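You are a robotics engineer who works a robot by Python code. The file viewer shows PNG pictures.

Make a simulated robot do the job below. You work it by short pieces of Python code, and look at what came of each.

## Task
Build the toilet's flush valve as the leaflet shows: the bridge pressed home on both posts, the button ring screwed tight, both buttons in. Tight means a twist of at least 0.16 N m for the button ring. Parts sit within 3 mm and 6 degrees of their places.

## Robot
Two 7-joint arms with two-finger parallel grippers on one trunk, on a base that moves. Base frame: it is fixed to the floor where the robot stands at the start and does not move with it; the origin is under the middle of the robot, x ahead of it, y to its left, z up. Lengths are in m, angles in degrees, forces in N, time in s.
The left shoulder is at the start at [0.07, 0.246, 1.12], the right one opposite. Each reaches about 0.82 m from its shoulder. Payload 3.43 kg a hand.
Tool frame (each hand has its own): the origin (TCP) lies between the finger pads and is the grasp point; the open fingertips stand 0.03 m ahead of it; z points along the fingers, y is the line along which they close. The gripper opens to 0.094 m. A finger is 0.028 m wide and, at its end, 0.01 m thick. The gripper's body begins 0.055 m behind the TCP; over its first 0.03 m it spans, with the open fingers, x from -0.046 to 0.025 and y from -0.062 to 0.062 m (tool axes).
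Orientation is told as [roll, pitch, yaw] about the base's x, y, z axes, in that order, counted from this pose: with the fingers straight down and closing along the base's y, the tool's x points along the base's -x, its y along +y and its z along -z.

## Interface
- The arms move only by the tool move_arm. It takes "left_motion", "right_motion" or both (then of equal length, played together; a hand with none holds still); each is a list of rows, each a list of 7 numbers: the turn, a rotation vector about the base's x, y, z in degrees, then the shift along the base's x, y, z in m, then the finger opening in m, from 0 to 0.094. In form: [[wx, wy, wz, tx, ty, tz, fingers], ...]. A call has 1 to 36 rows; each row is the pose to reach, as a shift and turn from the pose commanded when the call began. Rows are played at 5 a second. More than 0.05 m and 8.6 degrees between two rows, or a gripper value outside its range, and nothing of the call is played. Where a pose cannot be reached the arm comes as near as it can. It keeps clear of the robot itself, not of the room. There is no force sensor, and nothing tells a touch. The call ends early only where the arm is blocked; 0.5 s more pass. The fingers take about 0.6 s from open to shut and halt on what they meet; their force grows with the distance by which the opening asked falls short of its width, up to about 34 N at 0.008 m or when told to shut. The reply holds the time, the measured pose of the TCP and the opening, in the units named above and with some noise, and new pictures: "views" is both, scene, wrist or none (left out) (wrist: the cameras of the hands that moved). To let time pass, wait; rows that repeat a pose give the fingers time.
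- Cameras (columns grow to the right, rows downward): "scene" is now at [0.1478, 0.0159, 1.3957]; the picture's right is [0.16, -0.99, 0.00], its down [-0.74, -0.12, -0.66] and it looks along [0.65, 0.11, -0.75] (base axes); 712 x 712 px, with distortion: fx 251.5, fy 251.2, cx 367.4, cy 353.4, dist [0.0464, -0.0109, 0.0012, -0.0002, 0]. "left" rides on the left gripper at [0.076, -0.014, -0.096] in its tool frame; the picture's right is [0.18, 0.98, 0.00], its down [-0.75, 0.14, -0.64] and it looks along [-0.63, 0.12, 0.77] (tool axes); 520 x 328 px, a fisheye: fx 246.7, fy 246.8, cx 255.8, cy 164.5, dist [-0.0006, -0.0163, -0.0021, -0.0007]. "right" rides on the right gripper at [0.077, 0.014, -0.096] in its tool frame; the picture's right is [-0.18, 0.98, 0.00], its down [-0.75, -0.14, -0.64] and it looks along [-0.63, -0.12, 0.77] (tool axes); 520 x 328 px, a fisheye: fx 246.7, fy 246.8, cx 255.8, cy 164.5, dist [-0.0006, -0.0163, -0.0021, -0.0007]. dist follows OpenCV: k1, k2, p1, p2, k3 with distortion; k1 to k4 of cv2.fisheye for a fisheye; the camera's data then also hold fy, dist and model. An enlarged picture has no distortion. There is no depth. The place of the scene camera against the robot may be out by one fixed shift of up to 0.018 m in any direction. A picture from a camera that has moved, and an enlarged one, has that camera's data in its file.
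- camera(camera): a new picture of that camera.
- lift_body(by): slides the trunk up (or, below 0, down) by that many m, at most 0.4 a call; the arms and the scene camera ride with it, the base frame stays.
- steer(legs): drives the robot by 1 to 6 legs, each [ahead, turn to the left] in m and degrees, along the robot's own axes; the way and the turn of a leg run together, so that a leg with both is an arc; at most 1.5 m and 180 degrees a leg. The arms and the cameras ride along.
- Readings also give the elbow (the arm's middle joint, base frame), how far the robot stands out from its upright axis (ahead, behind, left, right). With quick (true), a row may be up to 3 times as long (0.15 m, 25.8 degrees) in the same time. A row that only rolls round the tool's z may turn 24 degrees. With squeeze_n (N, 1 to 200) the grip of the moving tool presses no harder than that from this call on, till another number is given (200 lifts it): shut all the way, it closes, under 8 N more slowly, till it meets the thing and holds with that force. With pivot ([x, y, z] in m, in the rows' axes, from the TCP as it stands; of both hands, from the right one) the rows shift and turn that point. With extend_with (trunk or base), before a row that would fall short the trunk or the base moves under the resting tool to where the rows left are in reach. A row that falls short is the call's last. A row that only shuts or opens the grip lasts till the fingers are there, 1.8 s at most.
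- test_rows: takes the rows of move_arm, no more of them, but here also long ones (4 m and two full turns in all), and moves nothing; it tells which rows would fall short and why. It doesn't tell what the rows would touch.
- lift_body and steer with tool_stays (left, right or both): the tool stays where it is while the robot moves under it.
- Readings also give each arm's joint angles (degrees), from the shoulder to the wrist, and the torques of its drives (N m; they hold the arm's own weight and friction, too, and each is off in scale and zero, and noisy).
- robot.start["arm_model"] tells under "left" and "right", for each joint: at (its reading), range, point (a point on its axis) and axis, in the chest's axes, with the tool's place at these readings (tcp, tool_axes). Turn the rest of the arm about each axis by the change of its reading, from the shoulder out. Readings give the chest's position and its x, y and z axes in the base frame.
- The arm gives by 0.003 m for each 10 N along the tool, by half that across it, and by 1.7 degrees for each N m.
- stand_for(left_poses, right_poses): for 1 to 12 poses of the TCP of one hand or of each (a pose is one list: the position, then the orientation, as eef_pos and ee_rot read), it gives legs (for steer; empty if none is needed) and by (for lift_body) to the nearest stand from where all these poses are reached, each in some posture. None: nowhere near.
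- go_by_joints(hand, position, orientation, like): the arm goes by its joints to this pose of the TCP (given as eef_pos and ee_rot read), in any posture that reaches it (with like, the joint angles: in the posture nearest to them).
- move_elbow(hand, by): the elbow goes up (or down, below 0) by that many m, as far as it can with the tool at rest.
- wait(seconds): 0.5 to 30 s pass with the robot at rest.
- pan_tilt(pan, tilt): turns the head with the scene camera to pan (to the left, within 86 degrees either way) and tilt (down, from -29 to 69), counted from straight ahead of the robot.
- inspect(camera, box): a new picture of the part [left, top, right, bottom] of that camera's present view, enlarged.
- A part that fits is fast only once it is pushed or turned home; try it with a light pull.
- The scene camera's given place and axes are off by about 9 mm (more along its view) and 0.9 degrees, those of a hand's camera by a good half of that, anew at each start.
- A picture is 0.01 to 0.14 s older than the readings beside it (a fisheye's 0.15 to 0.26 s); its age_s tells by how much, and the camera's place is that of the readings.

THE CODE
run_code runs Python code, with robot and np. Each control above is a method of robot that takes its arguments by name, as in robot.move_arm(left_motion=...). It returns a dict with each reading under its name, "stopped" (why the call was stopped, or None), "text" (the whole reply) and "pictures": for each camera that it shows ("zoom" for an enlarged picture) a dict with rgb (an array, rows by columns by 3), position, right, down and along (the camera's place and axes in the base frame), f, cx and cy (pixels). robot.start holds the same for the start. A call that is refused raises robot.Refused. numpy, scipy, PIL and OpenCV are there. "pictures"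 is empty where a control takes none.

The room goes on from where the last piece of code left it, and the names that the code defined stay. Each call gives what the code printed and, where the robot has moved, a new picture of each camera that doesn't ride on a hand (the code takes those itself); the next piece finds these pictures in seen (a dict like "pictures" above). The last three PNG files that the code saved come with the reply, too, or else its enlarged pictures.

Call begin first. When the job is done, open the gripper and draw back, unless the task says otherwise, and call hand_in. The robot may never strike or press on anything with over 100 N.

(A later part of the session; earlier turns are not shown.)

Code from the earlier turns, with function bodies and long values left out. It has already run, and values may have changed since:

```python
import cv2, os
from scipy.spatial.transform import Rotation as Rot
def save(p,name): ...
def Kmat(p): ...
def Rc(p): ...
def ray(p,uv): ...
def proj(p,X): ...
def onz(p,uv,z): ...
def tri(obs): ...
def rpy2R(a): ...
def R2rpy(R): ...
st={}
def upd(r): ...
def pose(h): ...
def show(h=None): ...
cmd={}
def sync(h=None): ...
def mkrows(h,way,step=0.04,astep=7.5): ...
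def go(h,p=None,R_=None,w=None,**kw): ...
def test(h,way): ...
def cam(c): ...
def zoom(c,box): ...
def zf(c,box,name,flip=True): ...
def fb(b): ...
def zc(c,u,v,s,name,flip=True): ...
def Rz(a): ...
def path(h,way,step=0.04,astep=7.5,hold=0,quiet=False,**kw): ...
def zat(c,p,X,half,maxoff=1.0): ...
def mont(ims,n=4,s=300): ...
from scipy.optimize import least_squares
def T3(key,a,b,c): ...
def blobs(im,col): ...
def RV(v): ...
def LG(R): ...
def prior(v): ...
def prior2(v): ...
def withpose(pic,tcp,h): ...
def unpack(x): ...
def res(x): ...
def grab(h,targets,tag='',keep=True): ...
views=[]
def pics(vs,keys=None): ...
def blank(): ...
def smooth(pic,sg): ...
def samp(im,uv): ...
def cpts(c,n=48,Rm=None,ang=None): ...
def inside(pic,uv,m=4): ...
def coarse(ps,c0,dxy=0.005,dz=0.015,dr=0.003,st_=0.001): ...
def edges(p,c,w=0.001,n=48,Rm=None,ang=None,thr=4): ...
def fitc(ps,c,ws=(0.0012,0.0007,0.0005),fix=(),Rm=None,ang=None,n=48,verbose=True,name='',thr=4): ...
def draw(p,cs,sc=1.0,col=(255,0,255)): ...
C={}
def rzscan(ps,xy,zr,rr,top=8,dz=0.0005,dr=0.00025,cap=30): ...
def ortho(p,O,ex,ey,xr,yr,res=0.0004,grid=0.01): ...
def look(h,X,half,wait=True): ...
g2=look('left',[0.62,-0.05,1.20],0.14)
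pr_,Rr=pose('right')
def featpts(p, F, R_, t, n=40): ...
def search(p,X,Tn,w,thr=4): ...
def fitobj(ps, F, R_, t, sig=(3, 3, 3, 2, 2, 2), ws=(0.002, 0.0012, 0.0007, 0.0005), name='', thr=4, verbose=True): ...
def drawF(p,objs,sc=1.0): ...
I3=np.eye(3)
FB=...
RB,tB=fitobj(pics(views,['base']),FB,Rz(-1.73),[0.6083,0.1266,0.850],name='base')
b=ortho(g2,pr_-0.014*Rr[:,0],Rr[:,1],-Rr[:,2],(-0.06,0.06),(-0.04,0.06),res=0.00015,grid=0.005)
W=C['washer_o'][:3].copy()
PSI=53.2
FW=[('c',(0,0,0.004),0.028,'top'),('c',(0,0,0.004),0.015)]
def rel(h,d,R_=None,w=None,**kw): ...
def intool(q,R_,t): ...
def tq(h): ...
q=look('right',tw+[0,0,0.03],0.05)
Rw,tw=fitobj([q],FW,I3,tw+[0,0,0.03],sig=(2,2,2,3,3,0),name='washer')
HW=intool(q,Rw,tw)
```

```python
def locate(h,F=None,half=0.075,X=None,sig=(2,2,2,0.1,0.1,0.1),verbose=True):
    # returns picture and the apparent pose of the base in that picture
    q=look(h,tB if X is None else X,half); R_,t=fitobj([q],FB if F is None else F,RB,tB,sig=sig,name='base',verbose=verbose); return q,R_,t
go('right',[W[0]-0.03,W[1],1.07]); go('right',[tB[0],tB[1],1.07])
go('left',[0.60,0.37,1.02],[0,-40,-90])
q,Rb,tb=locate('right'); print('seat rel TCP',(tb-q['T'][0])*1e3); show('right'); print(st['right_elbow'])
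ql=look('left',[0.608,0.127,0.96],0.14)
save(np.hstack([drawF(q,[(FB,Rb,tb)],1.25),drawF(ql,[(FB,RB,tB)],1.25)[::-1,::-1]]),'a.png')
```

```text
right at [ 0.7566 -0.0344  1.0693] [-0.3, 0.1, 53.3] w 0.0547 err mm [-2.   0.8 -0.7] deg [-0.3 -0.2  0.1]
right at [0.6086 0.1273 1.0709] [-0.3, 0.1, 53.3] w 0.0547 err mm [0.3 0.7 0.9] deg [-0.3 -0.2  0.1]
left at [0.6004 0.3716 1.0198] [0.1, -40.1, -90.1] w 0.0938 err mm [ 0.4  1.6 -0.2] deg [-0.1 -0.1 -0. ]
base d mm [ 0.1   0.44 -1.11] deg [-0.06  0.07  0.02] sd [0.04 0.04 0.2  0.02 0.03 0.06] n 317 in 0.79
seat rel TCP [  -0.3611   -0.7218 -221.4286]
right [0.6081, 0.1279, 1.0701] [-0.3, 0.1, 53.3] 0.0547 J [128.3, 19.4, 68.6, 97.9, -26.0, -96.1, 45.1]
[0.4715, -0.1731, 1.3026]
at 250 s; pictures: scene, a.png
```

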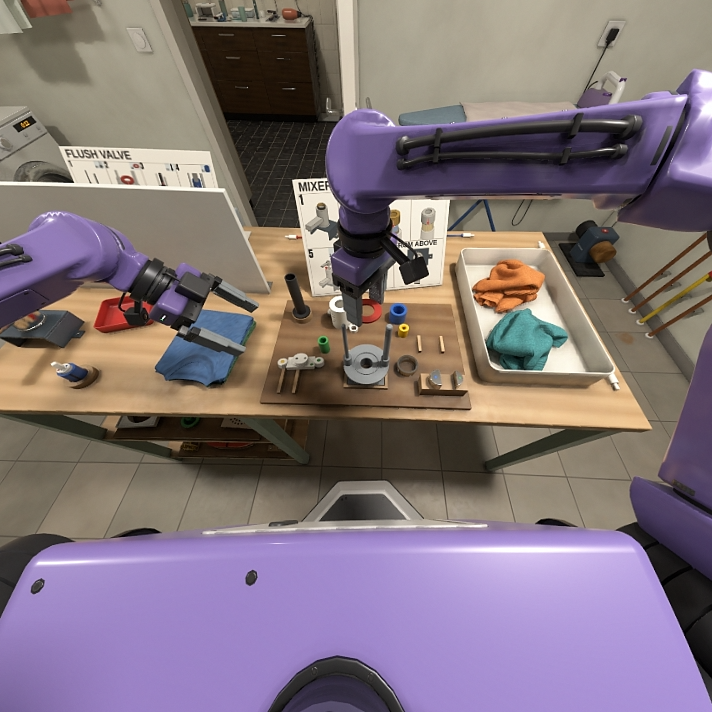

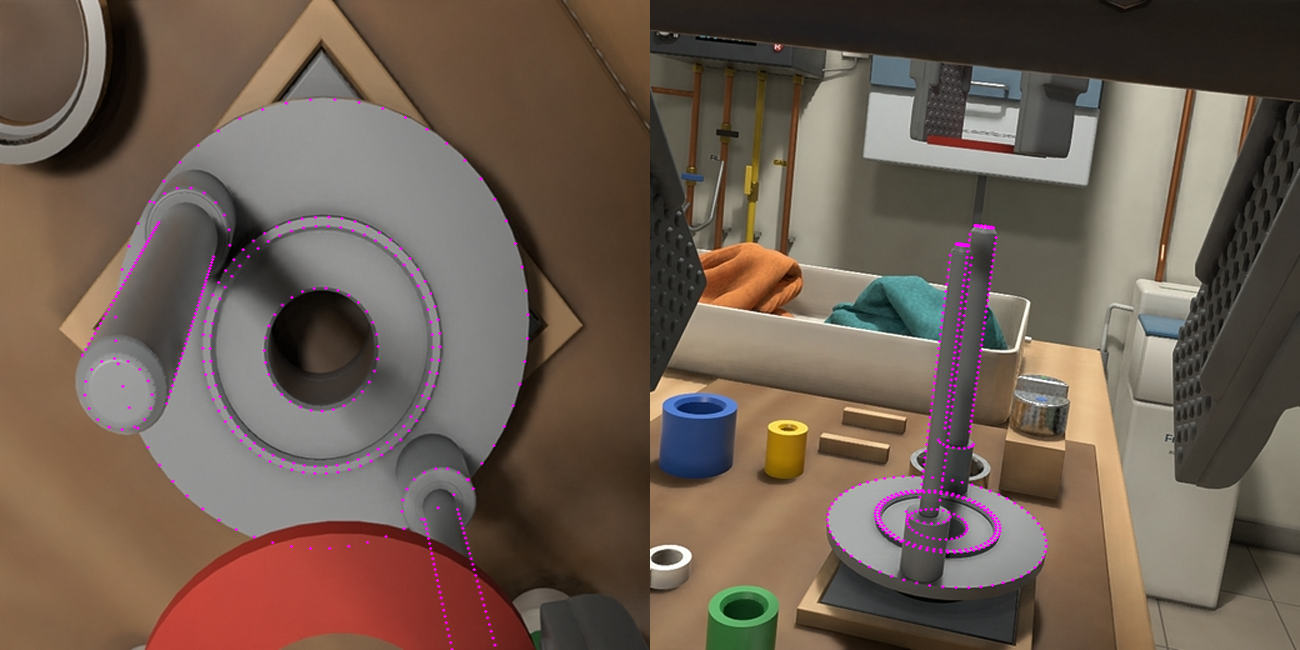

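```python
AM=robot.start['arm_model']
def jac(h):
    m=AM[h]; q=np.radians(np.array(st[h+'_joint angles'])-m['at']); Rw=np.eye(3); tw=np.zeros(3); ax=[];pt=[]
    for i in range(7):
        a=Rw@np.array(m['axis'][i]); p_=Rw@np.array(m['point'][i])+tw; ax.append(a);pt.append(p_)
        Ri=RV(a/np.linalg.norm(a)*q[i]); Rw=Ri@Rw; tw=Ri@(tw-p_)+p_
    tcp=Rw@np.array(m['tcp'])+tw; Cx=np.array(st['chest axes']).T
    return np.array([np.r_[Cx@np.cross(a,tcp-p_),Cx@a] for a,p_ in zip(ax,pt)])
def force(h,t0):
    # force that the hand exerts, from the change in drive torques
    J=jac(h); d=tq(h)-t0; w=1/np.array([.5,.5,.2,.25,.08,.08,.05])
    return np.linalg.lstsq(J[:,:3]*w[:,None],d*w,rcond=None)[0]
def creep(h,d,n,fmax=9,t0=None,each=True,**kw):
    d=np.array(d,float); t0=tq(h) if t0 is None else t0
    for i in range(n):
        rel(h,d,quiet=True,**kw); F=force(h,t0); e=(pose(h)[0]-cmd[h][0])*1e3
        if each or i==n-1 or np.linalg.norm(F)>fmax: print(' z %.4f'%cmd[h][0][2],'err',np.round(e,1),'F',np.round(F,1))
        if np.linalg.norm(F)>fmax: print(' contact'); return False
    return True
go('right',[tB[0]+0.0012,tB[1]+0.0000,0.96],step=0.02)
q,Rb,tb=locate('right'); wq=q['T'][0]+q['T'][1]@HW[1]; print('seat-washer',(tb-wq)*1e3)
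creep('right',[0,0,-0.003],10)
ql=look('left',[0.608,0.127,0.98],0.09)
save(np.hstack([drawF(q,[(FB,Rb,tb)],1.25),drawF(ql,[],1.25)[::-1,::-1]]),'a.png')
```

```text
right at [0.6097 0.1274 0.9605] [-0.3, 0.1, 53.3] w 0.0547 err mm [0.2 0.8 0.5] deg [-0.3 -0.2  0.1]
base d mm [0.23 0.86 0.09] deg [ 0.02 -0.03 -0.05] sd [0.04 0.04 0.14 0.02 0.04 0.07] n 254 in 0.76
seat-washer [ -0.2136   0.3292 -78.9884]
 z 0.9570 err [ 0.5 -0.1 -0.7] F [ 0.2  0.8 -1.2]
 z 0.9540 err [0.2 0.8 0.1] F [ 0.2  0.7 -1.5]
 z 0.9510 err [0.5 0.8 0.3] F [ 0.3  0.7 -1.6]
 z 0.9480 err [0.8 1.7 1.8] F [ 0.2  0.7 -1.4]
 z 0.9450 err [0.  0.7 0.4] F [ 0.1  0.6 -1.2]
 z 0.9420 err [-0.3  1.2  0.4] F [ 0.2  0.7 -1.4]
 z 0.9390 err [-0.5  0.3  0.2] F [-0.2  0.3 -0.2]
 z 0.9360 err [1.1 0.7 0.9] F [ 0.2  0.8 -1.5]
 z 0.9330 err [0.3 1.7 1.1] F [ 0.2  0.8 -1.5]
 z 0.9300 err [ 0.   0.6 -0.2] F [ 0.2  0.6 -1.6]
at 259 s; pictures: scene, a.png
```

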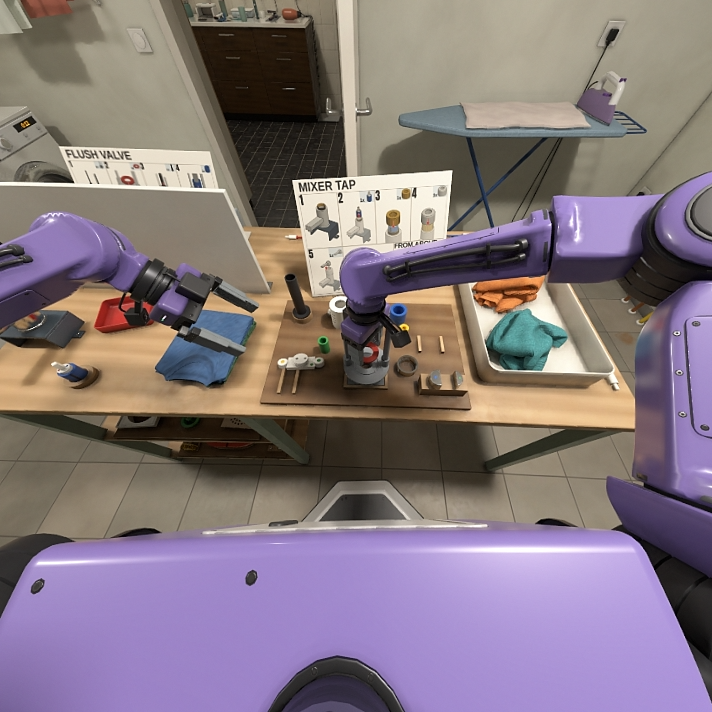

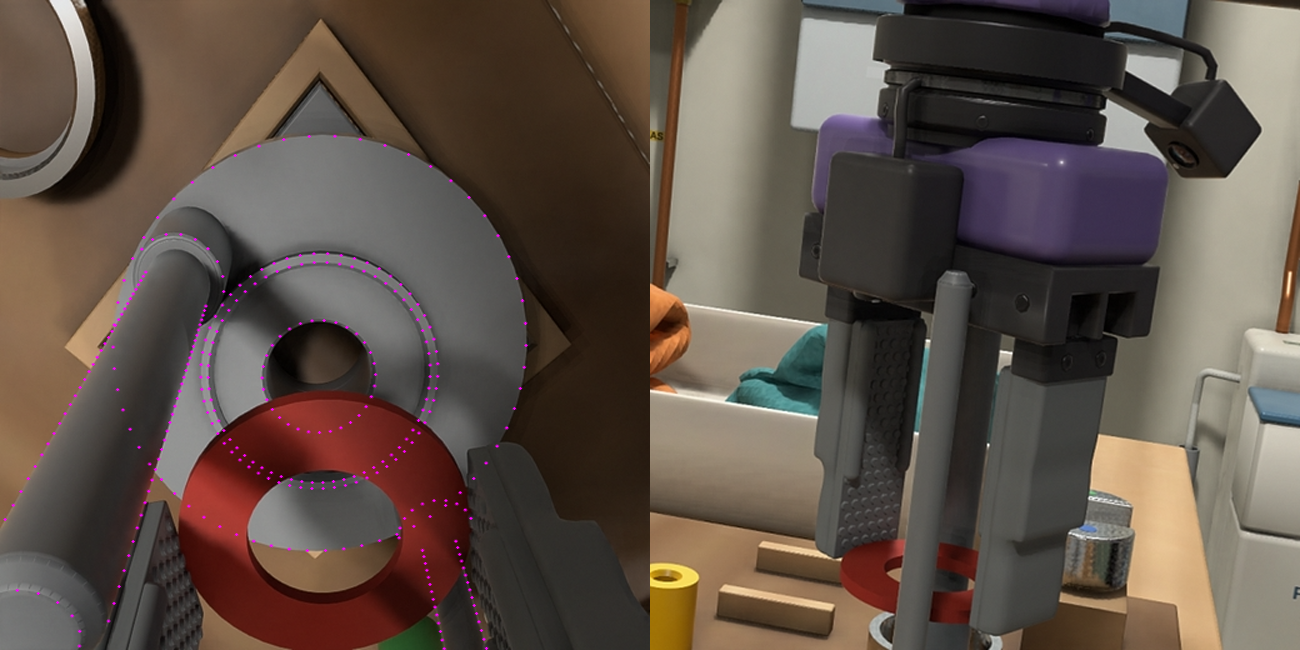

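```python
t0=tq('right')
if creep('right',[0,0,-0.005],8,fmax=5,t0=t0):
    q,Rb,tb=locate('right'); wq=q['T'][0]+q['T'][1]@HW[1]; print('seat-washer',(tb-wq)*1e3)
    Rw,tw=fitobj([q],FW,q['T'][1]@HW[0],wq,sig=(1,1,1,1,1,0),name='washer')
    ql=look('left',[0.608,0.127,0.93],0.10)
    save(np.hstack([drawF(q,[(FB,Rb,tb),(FW,Rw,tw)],1.25),drawF(ql,[],1.25)[::-1,::-1]]),'a.png')
```

```text
z 0.9250 err [ 0.3 -0.3  1.6] F [ 0.4  0.8 -0.8]
 z 0.9200 err [ 0.3  0.3 -0.1] F [ 0.3  0.6 -1.3]
 z 0.9150 err [-1.3 -0.6  0.3] F [ 0.7  0.7 -1.7]
 z 0.9100 err [ 0.1 -0.3 -0.1] F [ 0.3  0.6 -1.7]
 z 0.9050 err [ 0.  -0.4  1.1] F [ 0.3  0.6 -1.3]
 z 0.9000 err [0.  1.  0.8] F [ 0.3  0.6 -1.3]
 z 0.8950 err [ 1.5 -0.4 -0.7] F [ 0.3  0.5 -1.6]
 z 0.8900 err [-0.6  0.1 -0.6] F [ 0.3  0.6 -1.2]
base d mm [ 0.02  0.4  -0.42] deg [-0.13 -0.02 -0.05] sd [0.06 0.06 0.15 0.05 0.08 0.08] n 197 in 0.56
seat-washer [-0.2164  0.6632 -8.4251]
washer d mm [ 0.01 -0.02 -0.1 ] deg [-0.12  0.04  0.  ] sd [0.15 0.15 0.32 0.35 0.35 0.  ] n 84 in 0.88
at 266 s; pictures: scene, a.png
```

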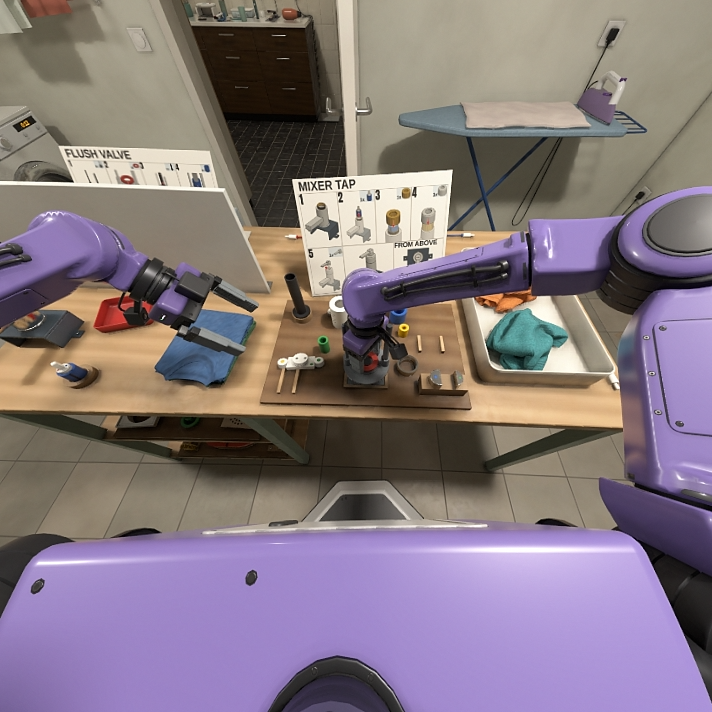

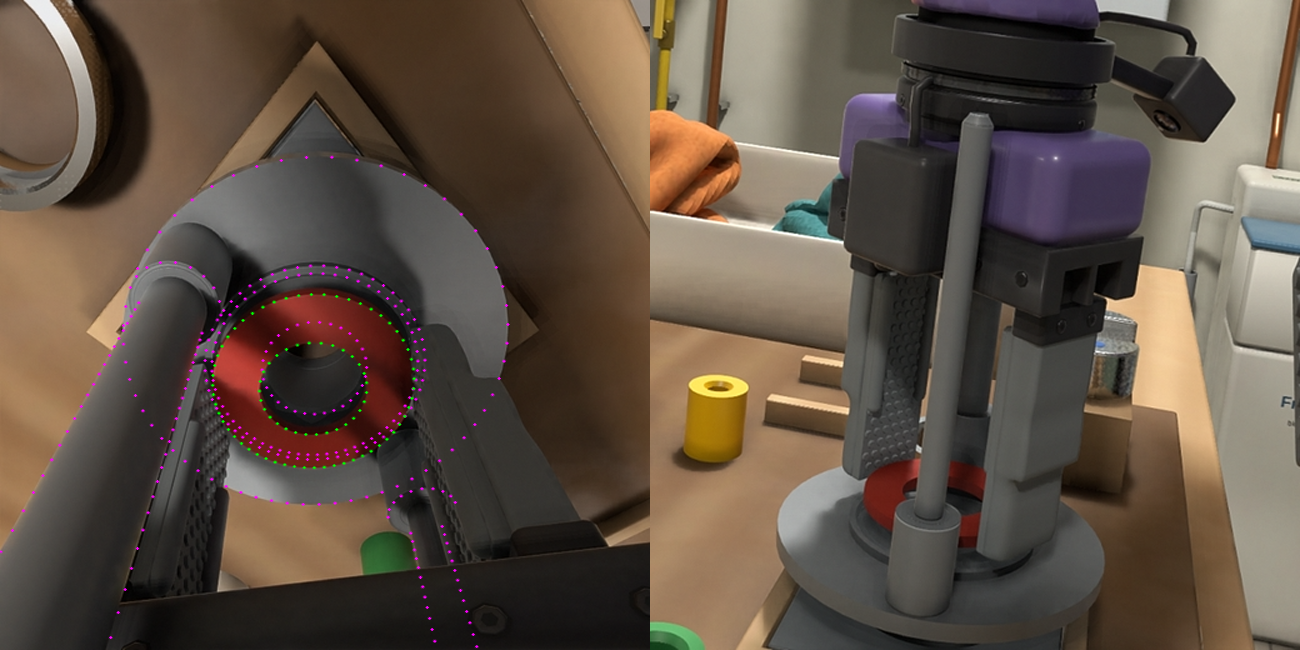

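```python
rel('right',[-0.0002,0.0006,-0.002],quiet=True)
creep('right',[0,0,-0.001],4,fmax=3.5,t0=t0)
go('right',w=0.062,hold=2)
rel('right',[0,0,0.012],step=0.004)
q,Rb,tb=locate('right'); Rw,tw=fitobj([q],FW,I3,tb,sig=(2,2,2,3,3,0),name='washer'); print('washer-seat',(tw-tb)*1e3)
ql=look('left',[0.608,0.127,0.86],0.06)
save(np.hstack([drawF(q,[(FW,Rw,tw)],1.25),drawF(ql,[],1.25)[::-1,::-1]]),'a.png')
```

```text
z 0.8870 err [-0.3  1.1  0.3] F [ 0.5  0.7 -1.6]
 z 0.8860 err [0.  0.7 0.4] F [ 0.4  0.6 -1.5]
 z 0.8850 err [0.1 0.7 1.2] F [-0.1  0.1 -0.5]
 z 0.8840 err [ 0.2  1.  -0.7] F [ 0.5  0.7 -1.6]
right at [0.6097 0.1283 0.8829] [-0.3, 0.2, 53.3] w 0.0618 err mm [ 0.4  1.1 -1.1] deg [-0.3 -0.1  0.1]
right at [0.6098 0.1283 0.8953] [-0.3, 0.1, 53.3] w 0.0618 err mm [ 0.5  1.1 -0.7] deg [-0.3 -0.2  0.1]
base d mm [-0.76  0.79 -0.87] deg [-0.1   0.02 -0.06] sd [0.05 0.05 0.13 0.04 0.07 0.08] n 244 in 0.7
washer d mm [ 0.93  0.58 -0.05] deg [ 0.07 -0.75  0.  ] sd [0.14 0.17 0.37 0.49 0.42 0.  ] n 85 in 0.82
washer-seat [ 0.9326  0.5789 -0.0513]
at 272 s; pictures: scene, a.png
```

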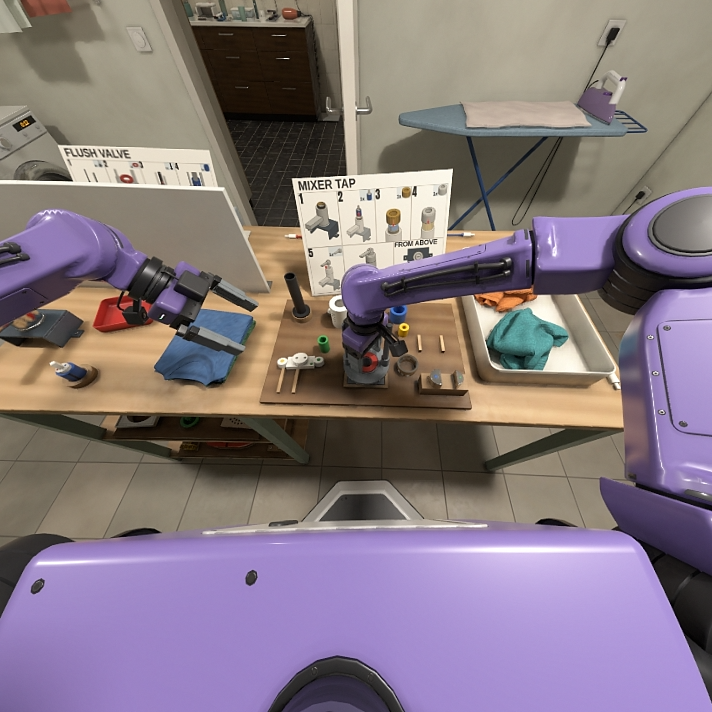

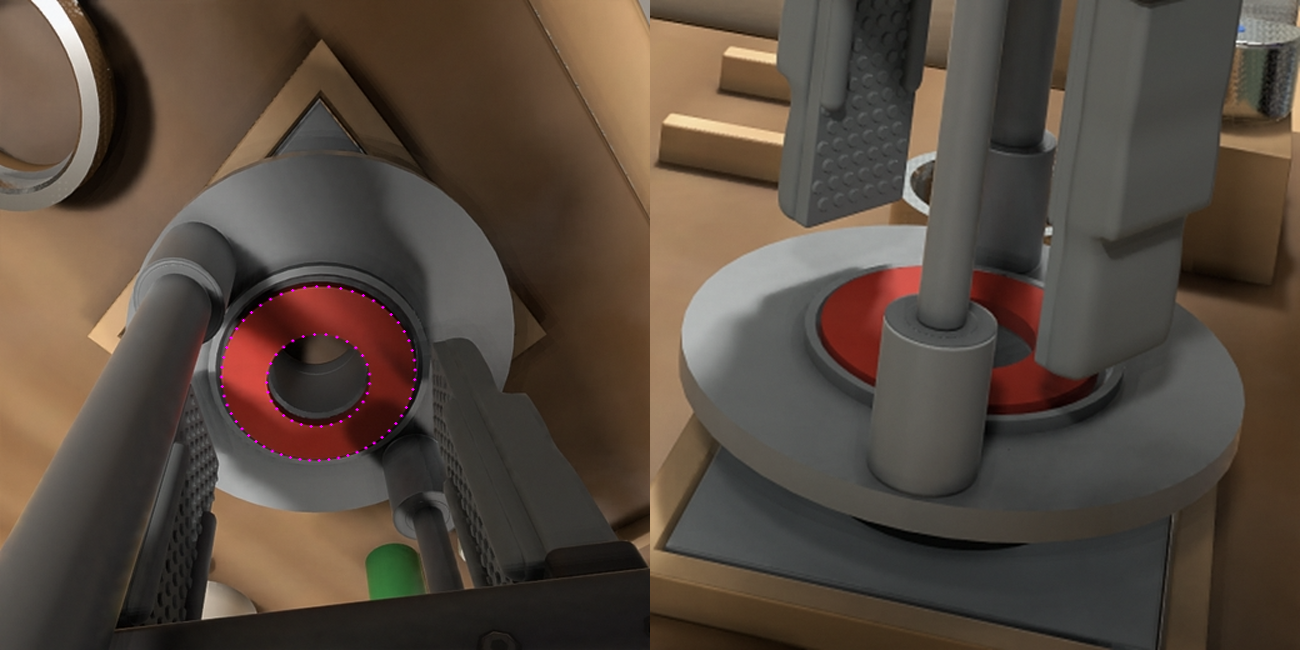

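```python
rel('right',[0,0,0.06],step=0.01); rel('right',[0,0,0.11],step=0.03)
q,Rb,tb=locate('right'); Rw,tw=fitobj([q],FW,I3,tb,sig=(2,2,0.5,2,2,0),name='washer'); print('washer-seat',(tw-tb)*1e3, st['robot x, y, heading'],st['chest position'])
a=drawF(q,[(FW,Rw,tw)],1.25)
go('right',[0.60,-0.12,1.06],[0,-20,70],0.094)
tT=np.r_[C['tube_o'][:2],0.837]
FT=[('c',(0,0,0.1261),0.0139,'top'),('c',(0,0,0.1261),0.0113),('c',(0,0,0.0042),0.025,'top'),('c',(0,0,0),0.025,'near'),('s',(0,0),0.01,0.09,0.0139)]
go('left',[0.66,0.36,1.08],[0,0,0],0.05); go('left',[tT[0],tT[1],1.04]); go('left',[tT[0],tT[1],1.003],step=0.02)
q=look('left',tT+[0,0,0.07],0.07); Rt,tt=fitobj([q],FT,I3,tT,sig=(2,2,2,0.3,0.3,0),name='tube'); print('tube rel TCP',(tt+Rt[:,2]*0.11-q['T'][0])*1e3)
save(np.hstack([a,drawF(q,[(FT,Rt,tt)],1.25)]),'a.png')
```

```text
right at [0.6095 0.1281 0.9568] [-0.3, 0.1, 53.3] w 0.0618 err mm [0.2 0.9 0.8] deg [-0.3 -0.2  0.1]
right at [0.6109 0.1282 1.0648] [-0.3, 0.1, 53.3] w 0.0618 err mm [ 1.6  1.  -1.2] deg [-0.3 -0.2  0.1]
base d mm [ 0.69  0.48 -1.02] deg [-0.06  0.    0.15] sd [0.05 0.04 0.19 0.02 0.03 0.05] n 345 in 0.79
washer d mm [1.08 0.76 0.05] deg [ 1.57 -2.12  0.  ] sd [0.11 0.11 0.41 0.96 0.94 0.  ] n 86 in 0.71
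washer-seat [1.0766 0.7554 0.0548] [0.1619, 0.1382, 0.9] [0.1644, 0.1382, 1.1367]
right at [ 0.601  -0.1191  1.059 ] [-0.1, -20.2, 69.9] w 0.0938 err mm [ 1.   0.9 -1. ] deg [ 0.2 -0.2 -0.1]
left at [0.6609 0.3599 1.0805] [-0.1, 0.0, 0.3] w 0.0501 err mm [ 0.9 -0.1  0.5] deg [-0.1 -0.   0.3]
left at [0.7844 0.3118 1.0397] [0.0, 0.1, 0.2] w 0.0501 err mm [ 0.5  1.  -0.3] deg [-0.   0.1  0.2]
left at [0.7848 0.3104 1.0038] [0.0, 0.0, 0.2] w 0.0501 err mm [ 0.9 -0.4  0.8] deg [0.  0.  0.2]
tube d mm [-0.53 -0.11 -0.21] deg [-0.01  0.03  0.  ] sd [0.09 0.05 0.25 0.04 0.06 0.  ] n 155 in 0.76
tube rel TCP [ -0.4547  -0.2623 -56.9712]
at 284 s; pictures: scene, a.png
```

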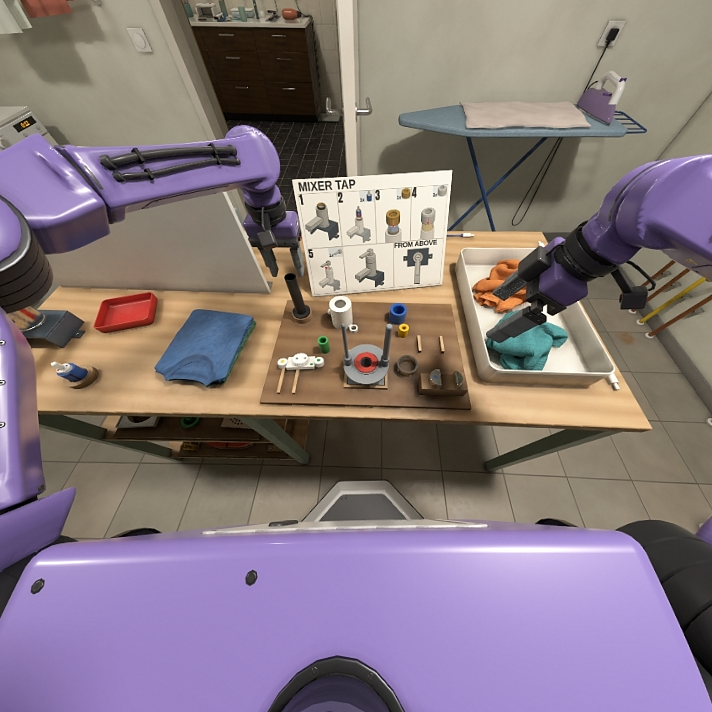

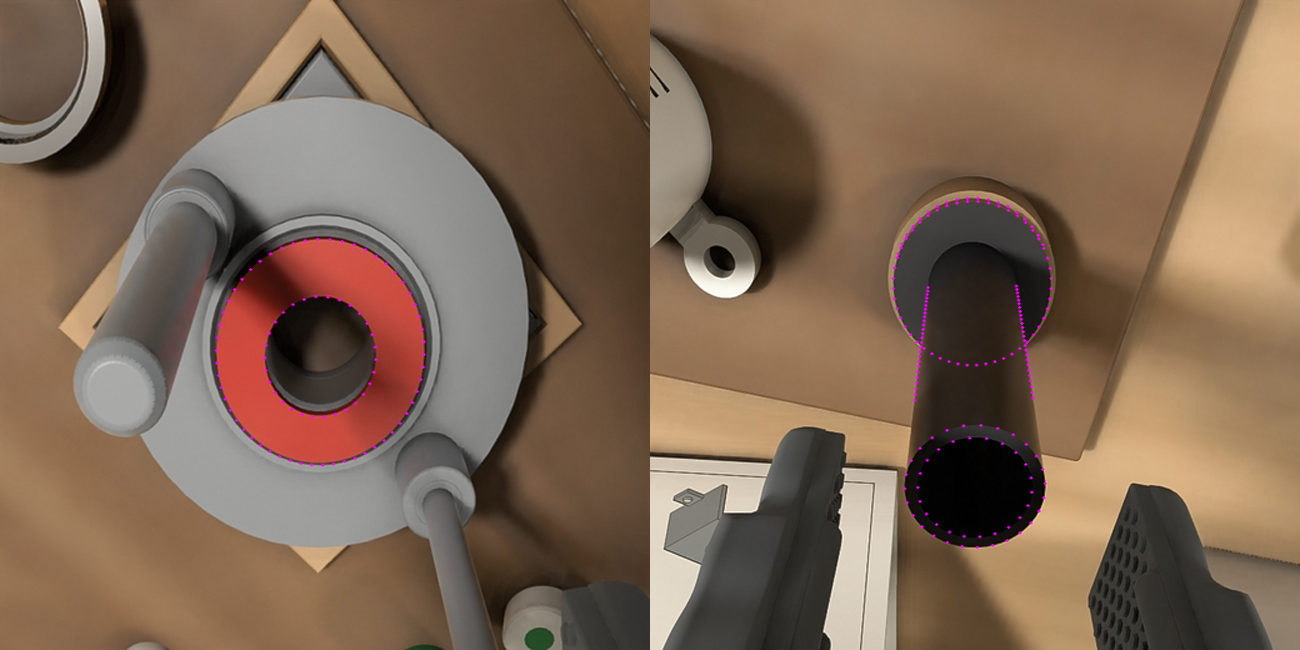

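```python
rel('left',[-0.0004,-0.0002,-0.040],step=0.01,w=0.044)
go('left',w=0.0,squeeze_n=25,hold=3)
t0=tq('left'); creep('left',[0,0,0.004],4,t0=t0)
rel('left',[0,0,0.03],step=0.01); rel('left',[-0.02,-0.02,0.05],step=0.02)
tt0=tT+(cmd['left'][0]-[tT[0]-0.0004,tT[1]-0.0002,0.963])
q=look('left',tt0+[0,0,0.06],0.07); Rt,tt=fitobj([q],FT,I3,tt0,sig=(2,2,2,1,1,0),name='tube'); HT=intool(q,Rt,tt); print(HT[1]*1e3,HT[0][:,2])
qr=look('right',tt+[0,0,0.05],0.09)
save(np.hstack([drawF(q,[(FT,Rt,tt)],1.25),drawF(qr,[(FT,Rt,tt)],1.25)[::-1,::-1]]),'a.png')
```

```text
left at [0.7838 0.3104 0.9621] [0.0, 0.0, 0.3] w 0.044 err mm [ 0.3 -0.2 -0.9] deg [0.  0.  0.3]
left at [0.7841 0.3103 0.962 ] [0.0, 0.1, 0.3] w 0.0273 err mm [ 0.6 -0.3 -1. ] deg [-0.   0.1  0.3]
 z 0.9670 err [-0.2 -0.1 -0.7] F [-0.5  0.2  1.2]
 z 0.9710 err [-1.5  1.6  0.8] F [-0.9  0.3  1.4]
 z 0.9750 err [-0.1 -0.7 -0.6] F [ 0.7 -0.1  0.2]
 z 0.9790 err [ 0.6  0.6 -0.6] F [-0.7  0.1  1.6]
left at [0.7838 0.3115 1.008 ] [-0.1, 0.1, 0.3] w 0.0273 err mm [ 0.3  0.9 -1. ] deg [-0.1  0.1  0.3]
left at [0.7643 0.2909 1.0589] [0.0, 0.0, 0.3] w 0.0273 err mm [ 0.8  0.3 -0.1] deg [0.  0.  0.3]
tube d mm [0.65 0.21 0.01] deg [0.11 0.08 0.  ] sd [0.09 0.06 0.22 0.05 0.07 0.  ] n 129 in 0.87
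[ -0.8322   0.2411 125.7169] [ 0.0001 -0.0021 -1.    ]
at 294 s; pictures: scene, a.png
```

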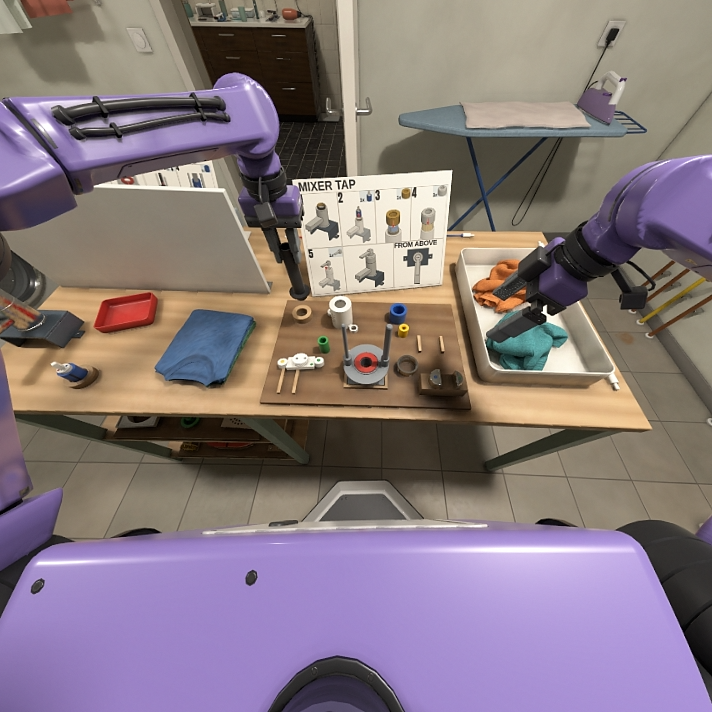

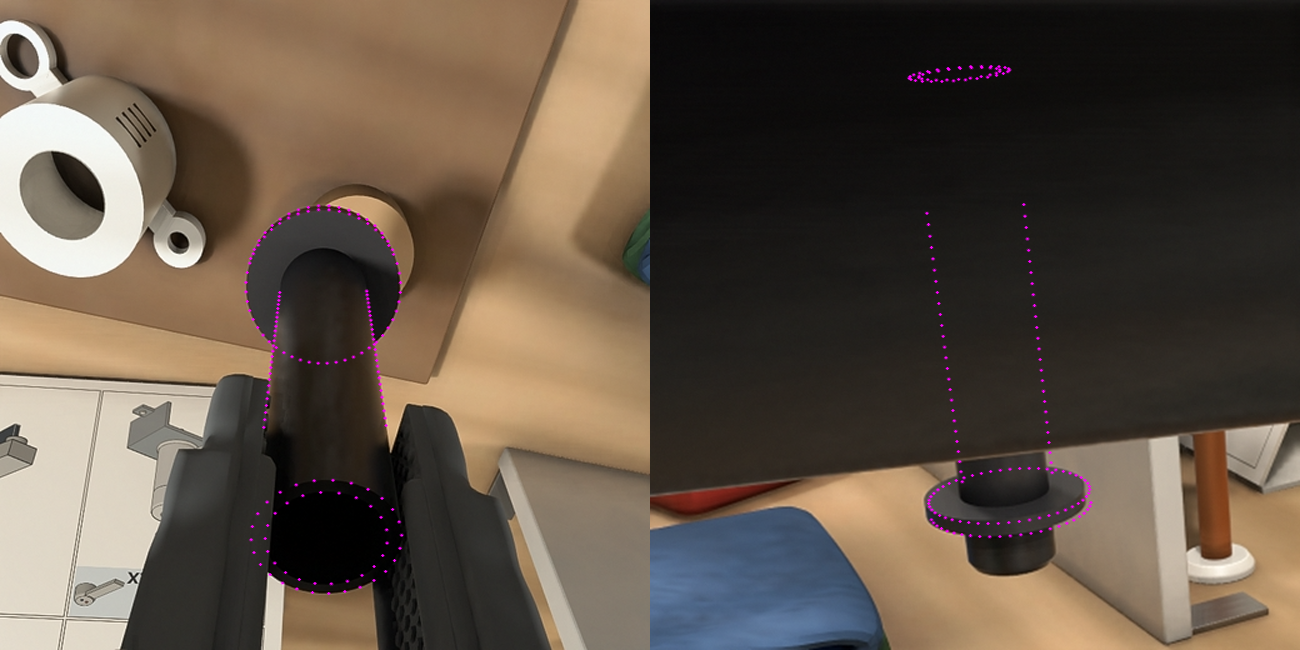

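```python
def held(h,H):
    p_,R_=cmd[h]; return R_@H[0],p_+R_@H[1]
def tcp_for(H,Rt_,t): return np.array(t)-Rt_@H[1]
go('right',[0.55,-0.10,0.98],[0,-32,70])
Rl=cmd['left'][1]
path('left',[([0.70,0.22,1.15],None,None),(tcp_for(HT,Rl,[tB[0],tB[1],1.035]),None,None)],step=0.03)
go('left',tcp_for(HT,Rl,[tB[0],tB[1],0.885]),step=0.02); show('left')
FBW=FB[:1]+FB[2:]
def align(h,H,F,Fb,off=(0,0,0),half=0.075,X=None,refit=True):
    q,Rb,tb=locate(h,Fb,half,X); T_=q['T']; Ro,to=T_[1]@H[0],T_[0]+T_[1]@H[1]
    if refit: Ro,to=fitobj([q],F,Ro,to,sig=(.5,.5,.5,.3,.3,.3),ws=(0.001,0.0007,0.0005),name='held')
    d=tb+np.array(off)-to; print('target - part mm',np.round(d*1e3,2),'part tilt',np.round(np.degrees(LG(Ro@Rb.T)),2)); return q,Rb,tb,Ro,to,d
q,Rb,tb,Ro,to,d=align('left',HT,FT,FBW,(0.0005,0.00035,0.004),X=tB+[0,0,0.03])
qr=look('right',tB+[0,0,0.05],0.08); Rb2,tb2=fitobj([qr],FBW,RB,tB,sig=(2,2,2,.1,.1,.1),name='base'); Ro2,to2=fitobj([qr],FT,Ro,to-tb+tb2,sig=(1,1,1,.3,.3,0),name='tube side'); print((tb2-to2)*1e3)
save(np.hstack([drawF(q,[(FBW,Rb,tb),(FT,Ro,to)],1.25),drawF(qr,[(FBW,Rb2,tb2),(FT,Ro2,to2)],1.25)[::-1,::-1]]),'a.png')
```

```text
right at [ 0.5491 -0.0985  0.9791] [-0.3, -31.9, 69.9] w 0.0938 err mm [-0.9  1.5 -0.9] deg [-0.2 -0.2 -0.3]
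left at [0.607 0.128 1.16 ] [0.0, 0.1, 0.3] w 0.0273 err mm [-0.4  1.6 -0.7] deg [-0.   0.1  0.3]
left at [0.6071 0.1277 1.0114] [0.0, 0.1, 0.2] w 0.0273 err mm [-0.3  1.3  0.7] deg [-0.   0.1  0.2]
left [0.6071, 0.1277, 1.0114] [0.0, 0.1, 0.2] 0.0273 J [134.5, 6.3, 54.1, 96.7, -22.4, -75.8, 84.8]
base d mm [ 0.39 -0.6  -0.93] deg [-0.01 -0.05  0.08] sd [0.05 0.04 0.13 0.03 0.03 0.07] n 293 in 0.66
held d mm [ 0.06  0.04 -0.22] deg [-0.03  0.03  0.  ] sd [0.09 0.06 0.28 0.06 0.07 0.3 ] n 116 in 0.84
target - part mm [  1.33  -0.9  -31.88] part tilt [0.06 0.13 1.77]
base d mm [-0.63 -0.08 -0.44] deg [ 0.03 -0.03 -0.11] sd [0.12 0.35 0.18 0.06 0.04 0.05] n 223 in 0.84
tube side d mm [0.19 0.08 0.19] deg [ 0.01 -0.21  0.  ] sd [0.23 0.74 0.3  0.21 0.12 0.  ] n 65 in 0.69
[  0.6405  -1.3331 -36.0687]
at 301 s; pictures: scene, a.png
```

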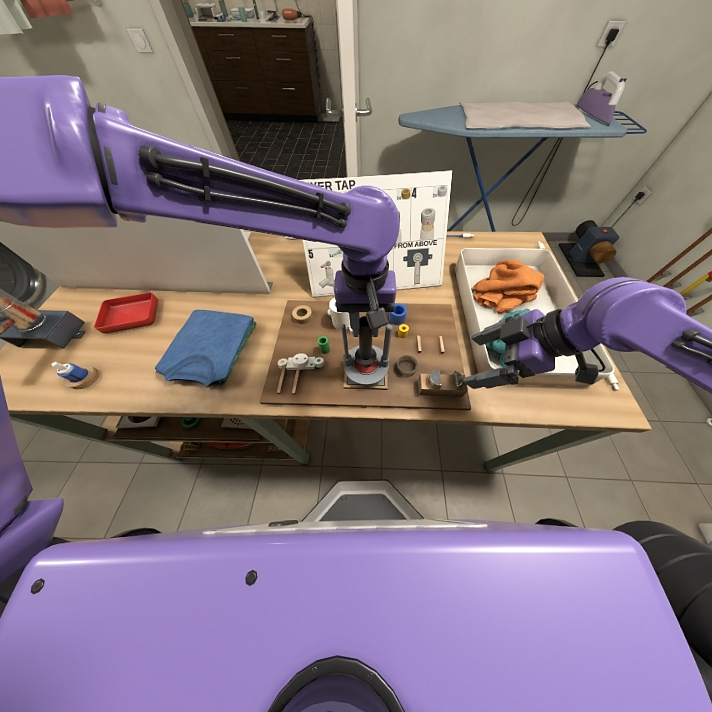

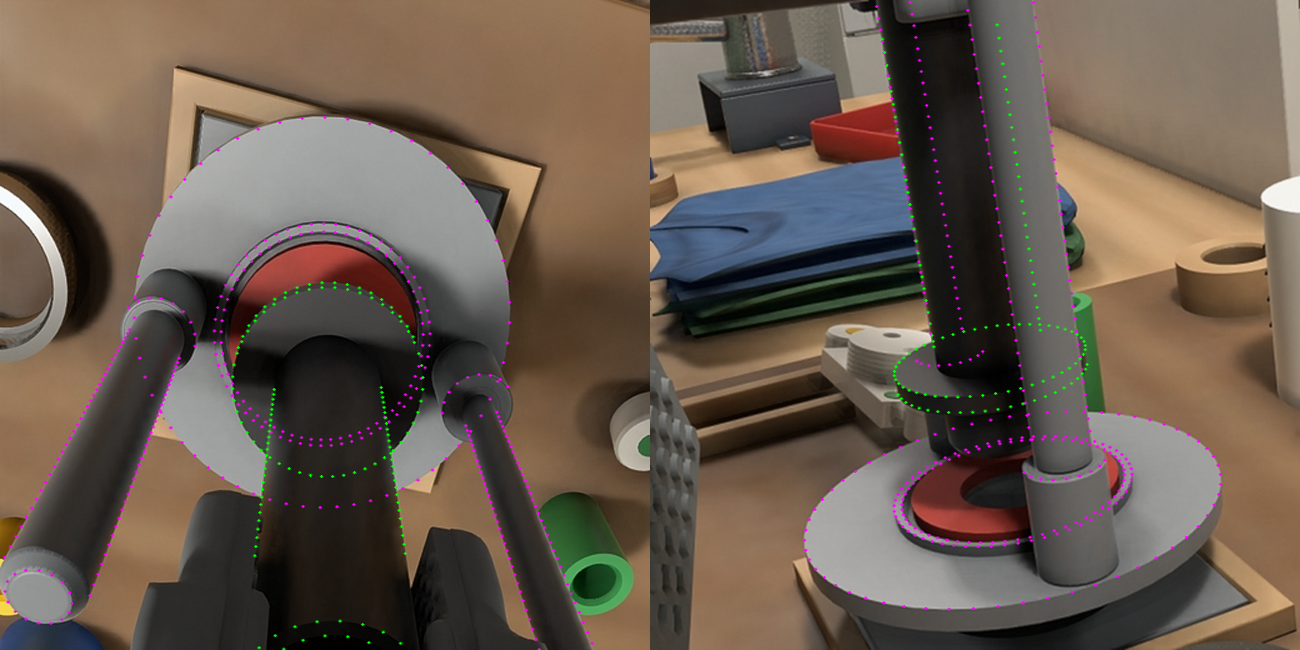

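```python
rel('left',[0.0011,-0.001,-0.012],step=0.005)
q,Rb,tb,Ro,to,d=align('left',HT,FT,FBW,(0.0003,0.0002,0.004),X=tB+[0,0,0.03])
rel('left',[d[0],d[1],-0.001],quiet=True); t0=tq('left'); zgoal=cmd['left'][0][2]+0.001+d[2]; print('goal z',zgoal)
creep('left',[0,0,-0.0015],15,fmax=5,t0=t0)
qr=look('right',tB+[0,0,0.015],0.05); save(drawF(qr,[],1.4)[::-1,::-1].copy(),'a.png')
```

```text
left at [0.6083 0.1266 0.9979] [0.0, 0.1, 0.3] w 0.0273 err mm [-0.2  1.2 -0.8] deg [-0.   0.1  0.3]
base d mm [-0.37  0.07 -0.07] deg [-0.02 -0.05  0.07] sd [0.05 0.04 0.12 0.03 0.03 0.07] n 287 in 0.67
held d mm [ 0.09  0.02 -0.18] deg [-0.02 -0.01 -0.  ] sd [0.09 0.05 0.28 0.05 0.07 0.3 ] n 122 in 0.89
target - part mm [ -0.54   0.56 -18.69] part tilt [0.08 0.08 1.72]
goal z 0.980029928346561
 z 0.9962 err [-1.9  0.2 -0.8] F [ 0.8 -0.5 -1.5]
 z 0.9947 err [0.8 0.1 0.9] F [ 0.8 -0.6 -1.3]
 z 0.9932 err [ 0.   0.2 -0.4] F [ 0.8 -0.6 -1.5]
 z 0.9917 err [-0.7 -0.4 -1. ] F [ 0.3 -0.5 -1.6]
 z 0.9902 err [-0.9 -0.8 -0.9] F [ 0.5 -0.3 -1.4]
 z 0.9887 err [1.1 0.6 0.9] F [ 0.9 -0.6 -1.3]
 z 0.9872 err [-1.6  1.  -0.3] F [ 0.5 -0.3 -1.6]
 z 0.9857 err [-1.5  1.2 -1.4] F [-0.5  0.3  0.2]
 z 0.9842 err [-1.6  1.3  0.2] F [ 0.8 -0.5 -1.5]
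 z 0.9827 err [-0.5  1.5  1.1] F [ 0.9 -0.5 -1.3]
 z 0.9812 err [-1.3 -0.  -0. ] F [ 0.9 -0.6 -1.4]
 z 0.9797 err [-1.5  1.1 -0.6] F [-0.2  0.3 -2.2]
 z 0.9782 err [-1.6  1.   0.9] F [ 0.8 -1.4 -6.4]
 contact
at 311 s; pictures: scene, a.png
```

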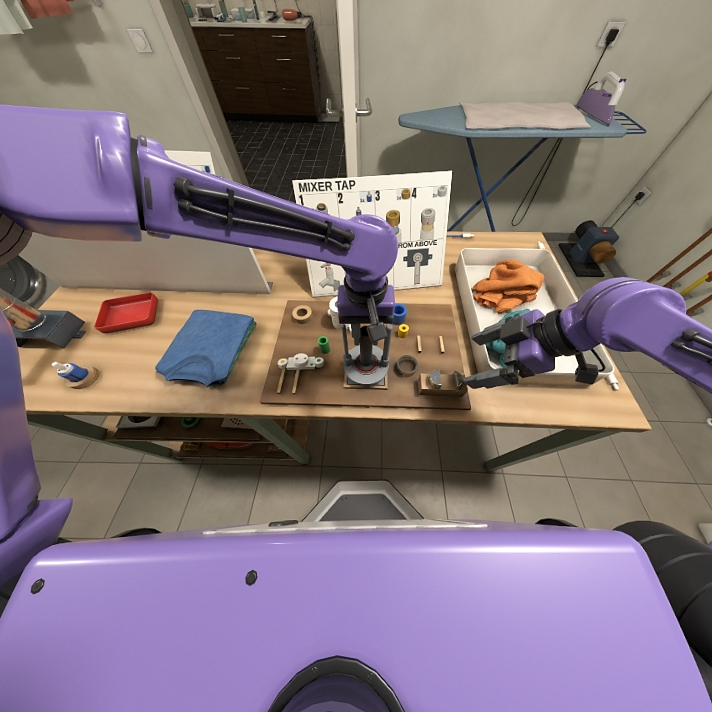

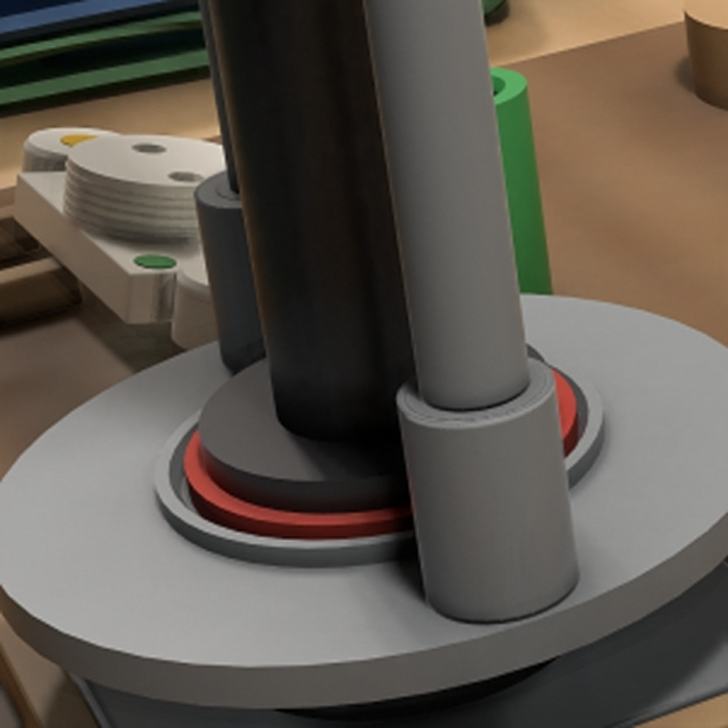

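```python
rel('left',[0,0,0.0012],quiet=True); go('left',w=0.042,hold=2); rel('left',[0,0,0.05],step=0.01); rel('left',[0,0,0.04])
q,Rb,tb=locate('left',FBW,X=tB+[0,0,0.06]); Ro,to=fitobj([q],FT,I3,tb+[0,0,0.004],sig=(1,1,1,1,1,0),name='tube'); print('tube-base',(to-tb)*1e3,'top',(to+Ro[:,2]*0.126-tb)*1e3)
a=drawF(q,[(FT,Ro,to)],1.25)
go('left',[0.62,0.33,1.10],[0,-10,-40],0.094); go('left',[0.53,0.35,1.04],[0,-40,-70])
tU=np.r_[C['blue_o'][:2],0.816]
FU=[('c',(0,0,0.040),0.0235,'top'),('c',(0,0,0.040),0.0167),('c',(0,0,0.037),0.0145,'far'),('c',(0,0,0),0.0235,'near'),('s',(0,0),0.003,0.03,0.0235)]
go('right',[0.62,-0.06,1.05],[0,0,PSI],0.064); go('right',[tU[0],tU[1],0.96]); go('right',[tU[0],tU[1],0.895],step=0.02)
q=look('right',tU+[0,0,0.03],0.045); Ru,tu=fitobj([q],FU,I3,tU,sig=(2,2,2,0.2,0.2,0),name='blue'); print('blue rel TCP',(tu-q['T'][0])*1e3)
save(np.hstack([a,drawF(q,[(FU,Ru,tu)],1.25)]),'a.png')
```

```text
left at [0.6082 0.1265 0.9793] [0.0, 0.1, 0.2] w 0.0422 err mm [ 0.2  0.6 -0.1] deg [-0.   0.1  0.2]
left at [0.6094 0.1233 1.0287] [0.0, 0.1, 0.3] w 0.0422 err mm [ 1.4 -2.6 -0.7] deg [-0.   0.1  0.3]
left at [0.6098 0.1258 1.0692] [0.0, 0.0, 0.3] w 0.0422 err mm [ 1.8 -0.1 -0.2] deg [0.  0.  0.3]
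base d mm [-0.84  0.52 -0.88] deg [-0.03  0.02  0.11] sd [0.05 0.04 0.13 0.02 0.03 0.06] n 327 in 0.61
tube d mm [-0.06  0.23  1.33] deg [ 0.02  0.06 -0.  ] sd [0.08 0.05 0.33 0.04 0.05 0.  ] n 152 in 0.86
tube-base [-0.0564  0.2323  5.3319] top [  0.0681   0.1874 131.3319]
left at [0.6194 0.3303 1.1015] [-0.1, -10.2, -40.2] w 0.0939 err mm [-0.6  0.3  1.5] deg [-0.2 -0.1 -0.2]
left at [0.53   0.3508 1.0402] [0.1, -40.4, -70.2] w 0.0939 err mm [0.  0.8 0.2] deg [-0.4 -0.2 -0.1]
right at [ 0.6214 -0.0588  1.0507] [0.0, 0.1, 53.0] w 0.0659 err mm [1.4 1.2 0.7] deg [-0.1  0.1 -0.2]
right at [0.7763 0.0385 0.9601] [0.2, 0.2, 53.1] w 0.0646 err mm [-0.9  1.4  0.1] deg [-0.   0.3 -0.1]
right at [0.7771 0.0374 0.8946] [0.1, 0.1, 53.1] w 0.0646 err mm [-0.1  0.3 -0.4] deg [-0.   0.1 -0.1]
blue d mm [ 0.24  0.52 -0.27] deg [0.01 0.01 0.  ] sd [0.08 0.08 0.15 0.11 0.11 0.  ] n 132 in 0.97
blue rel TCP [  0.1618   0.1719 -78.6807]
at 324 s; pictures: scene, a.png
```

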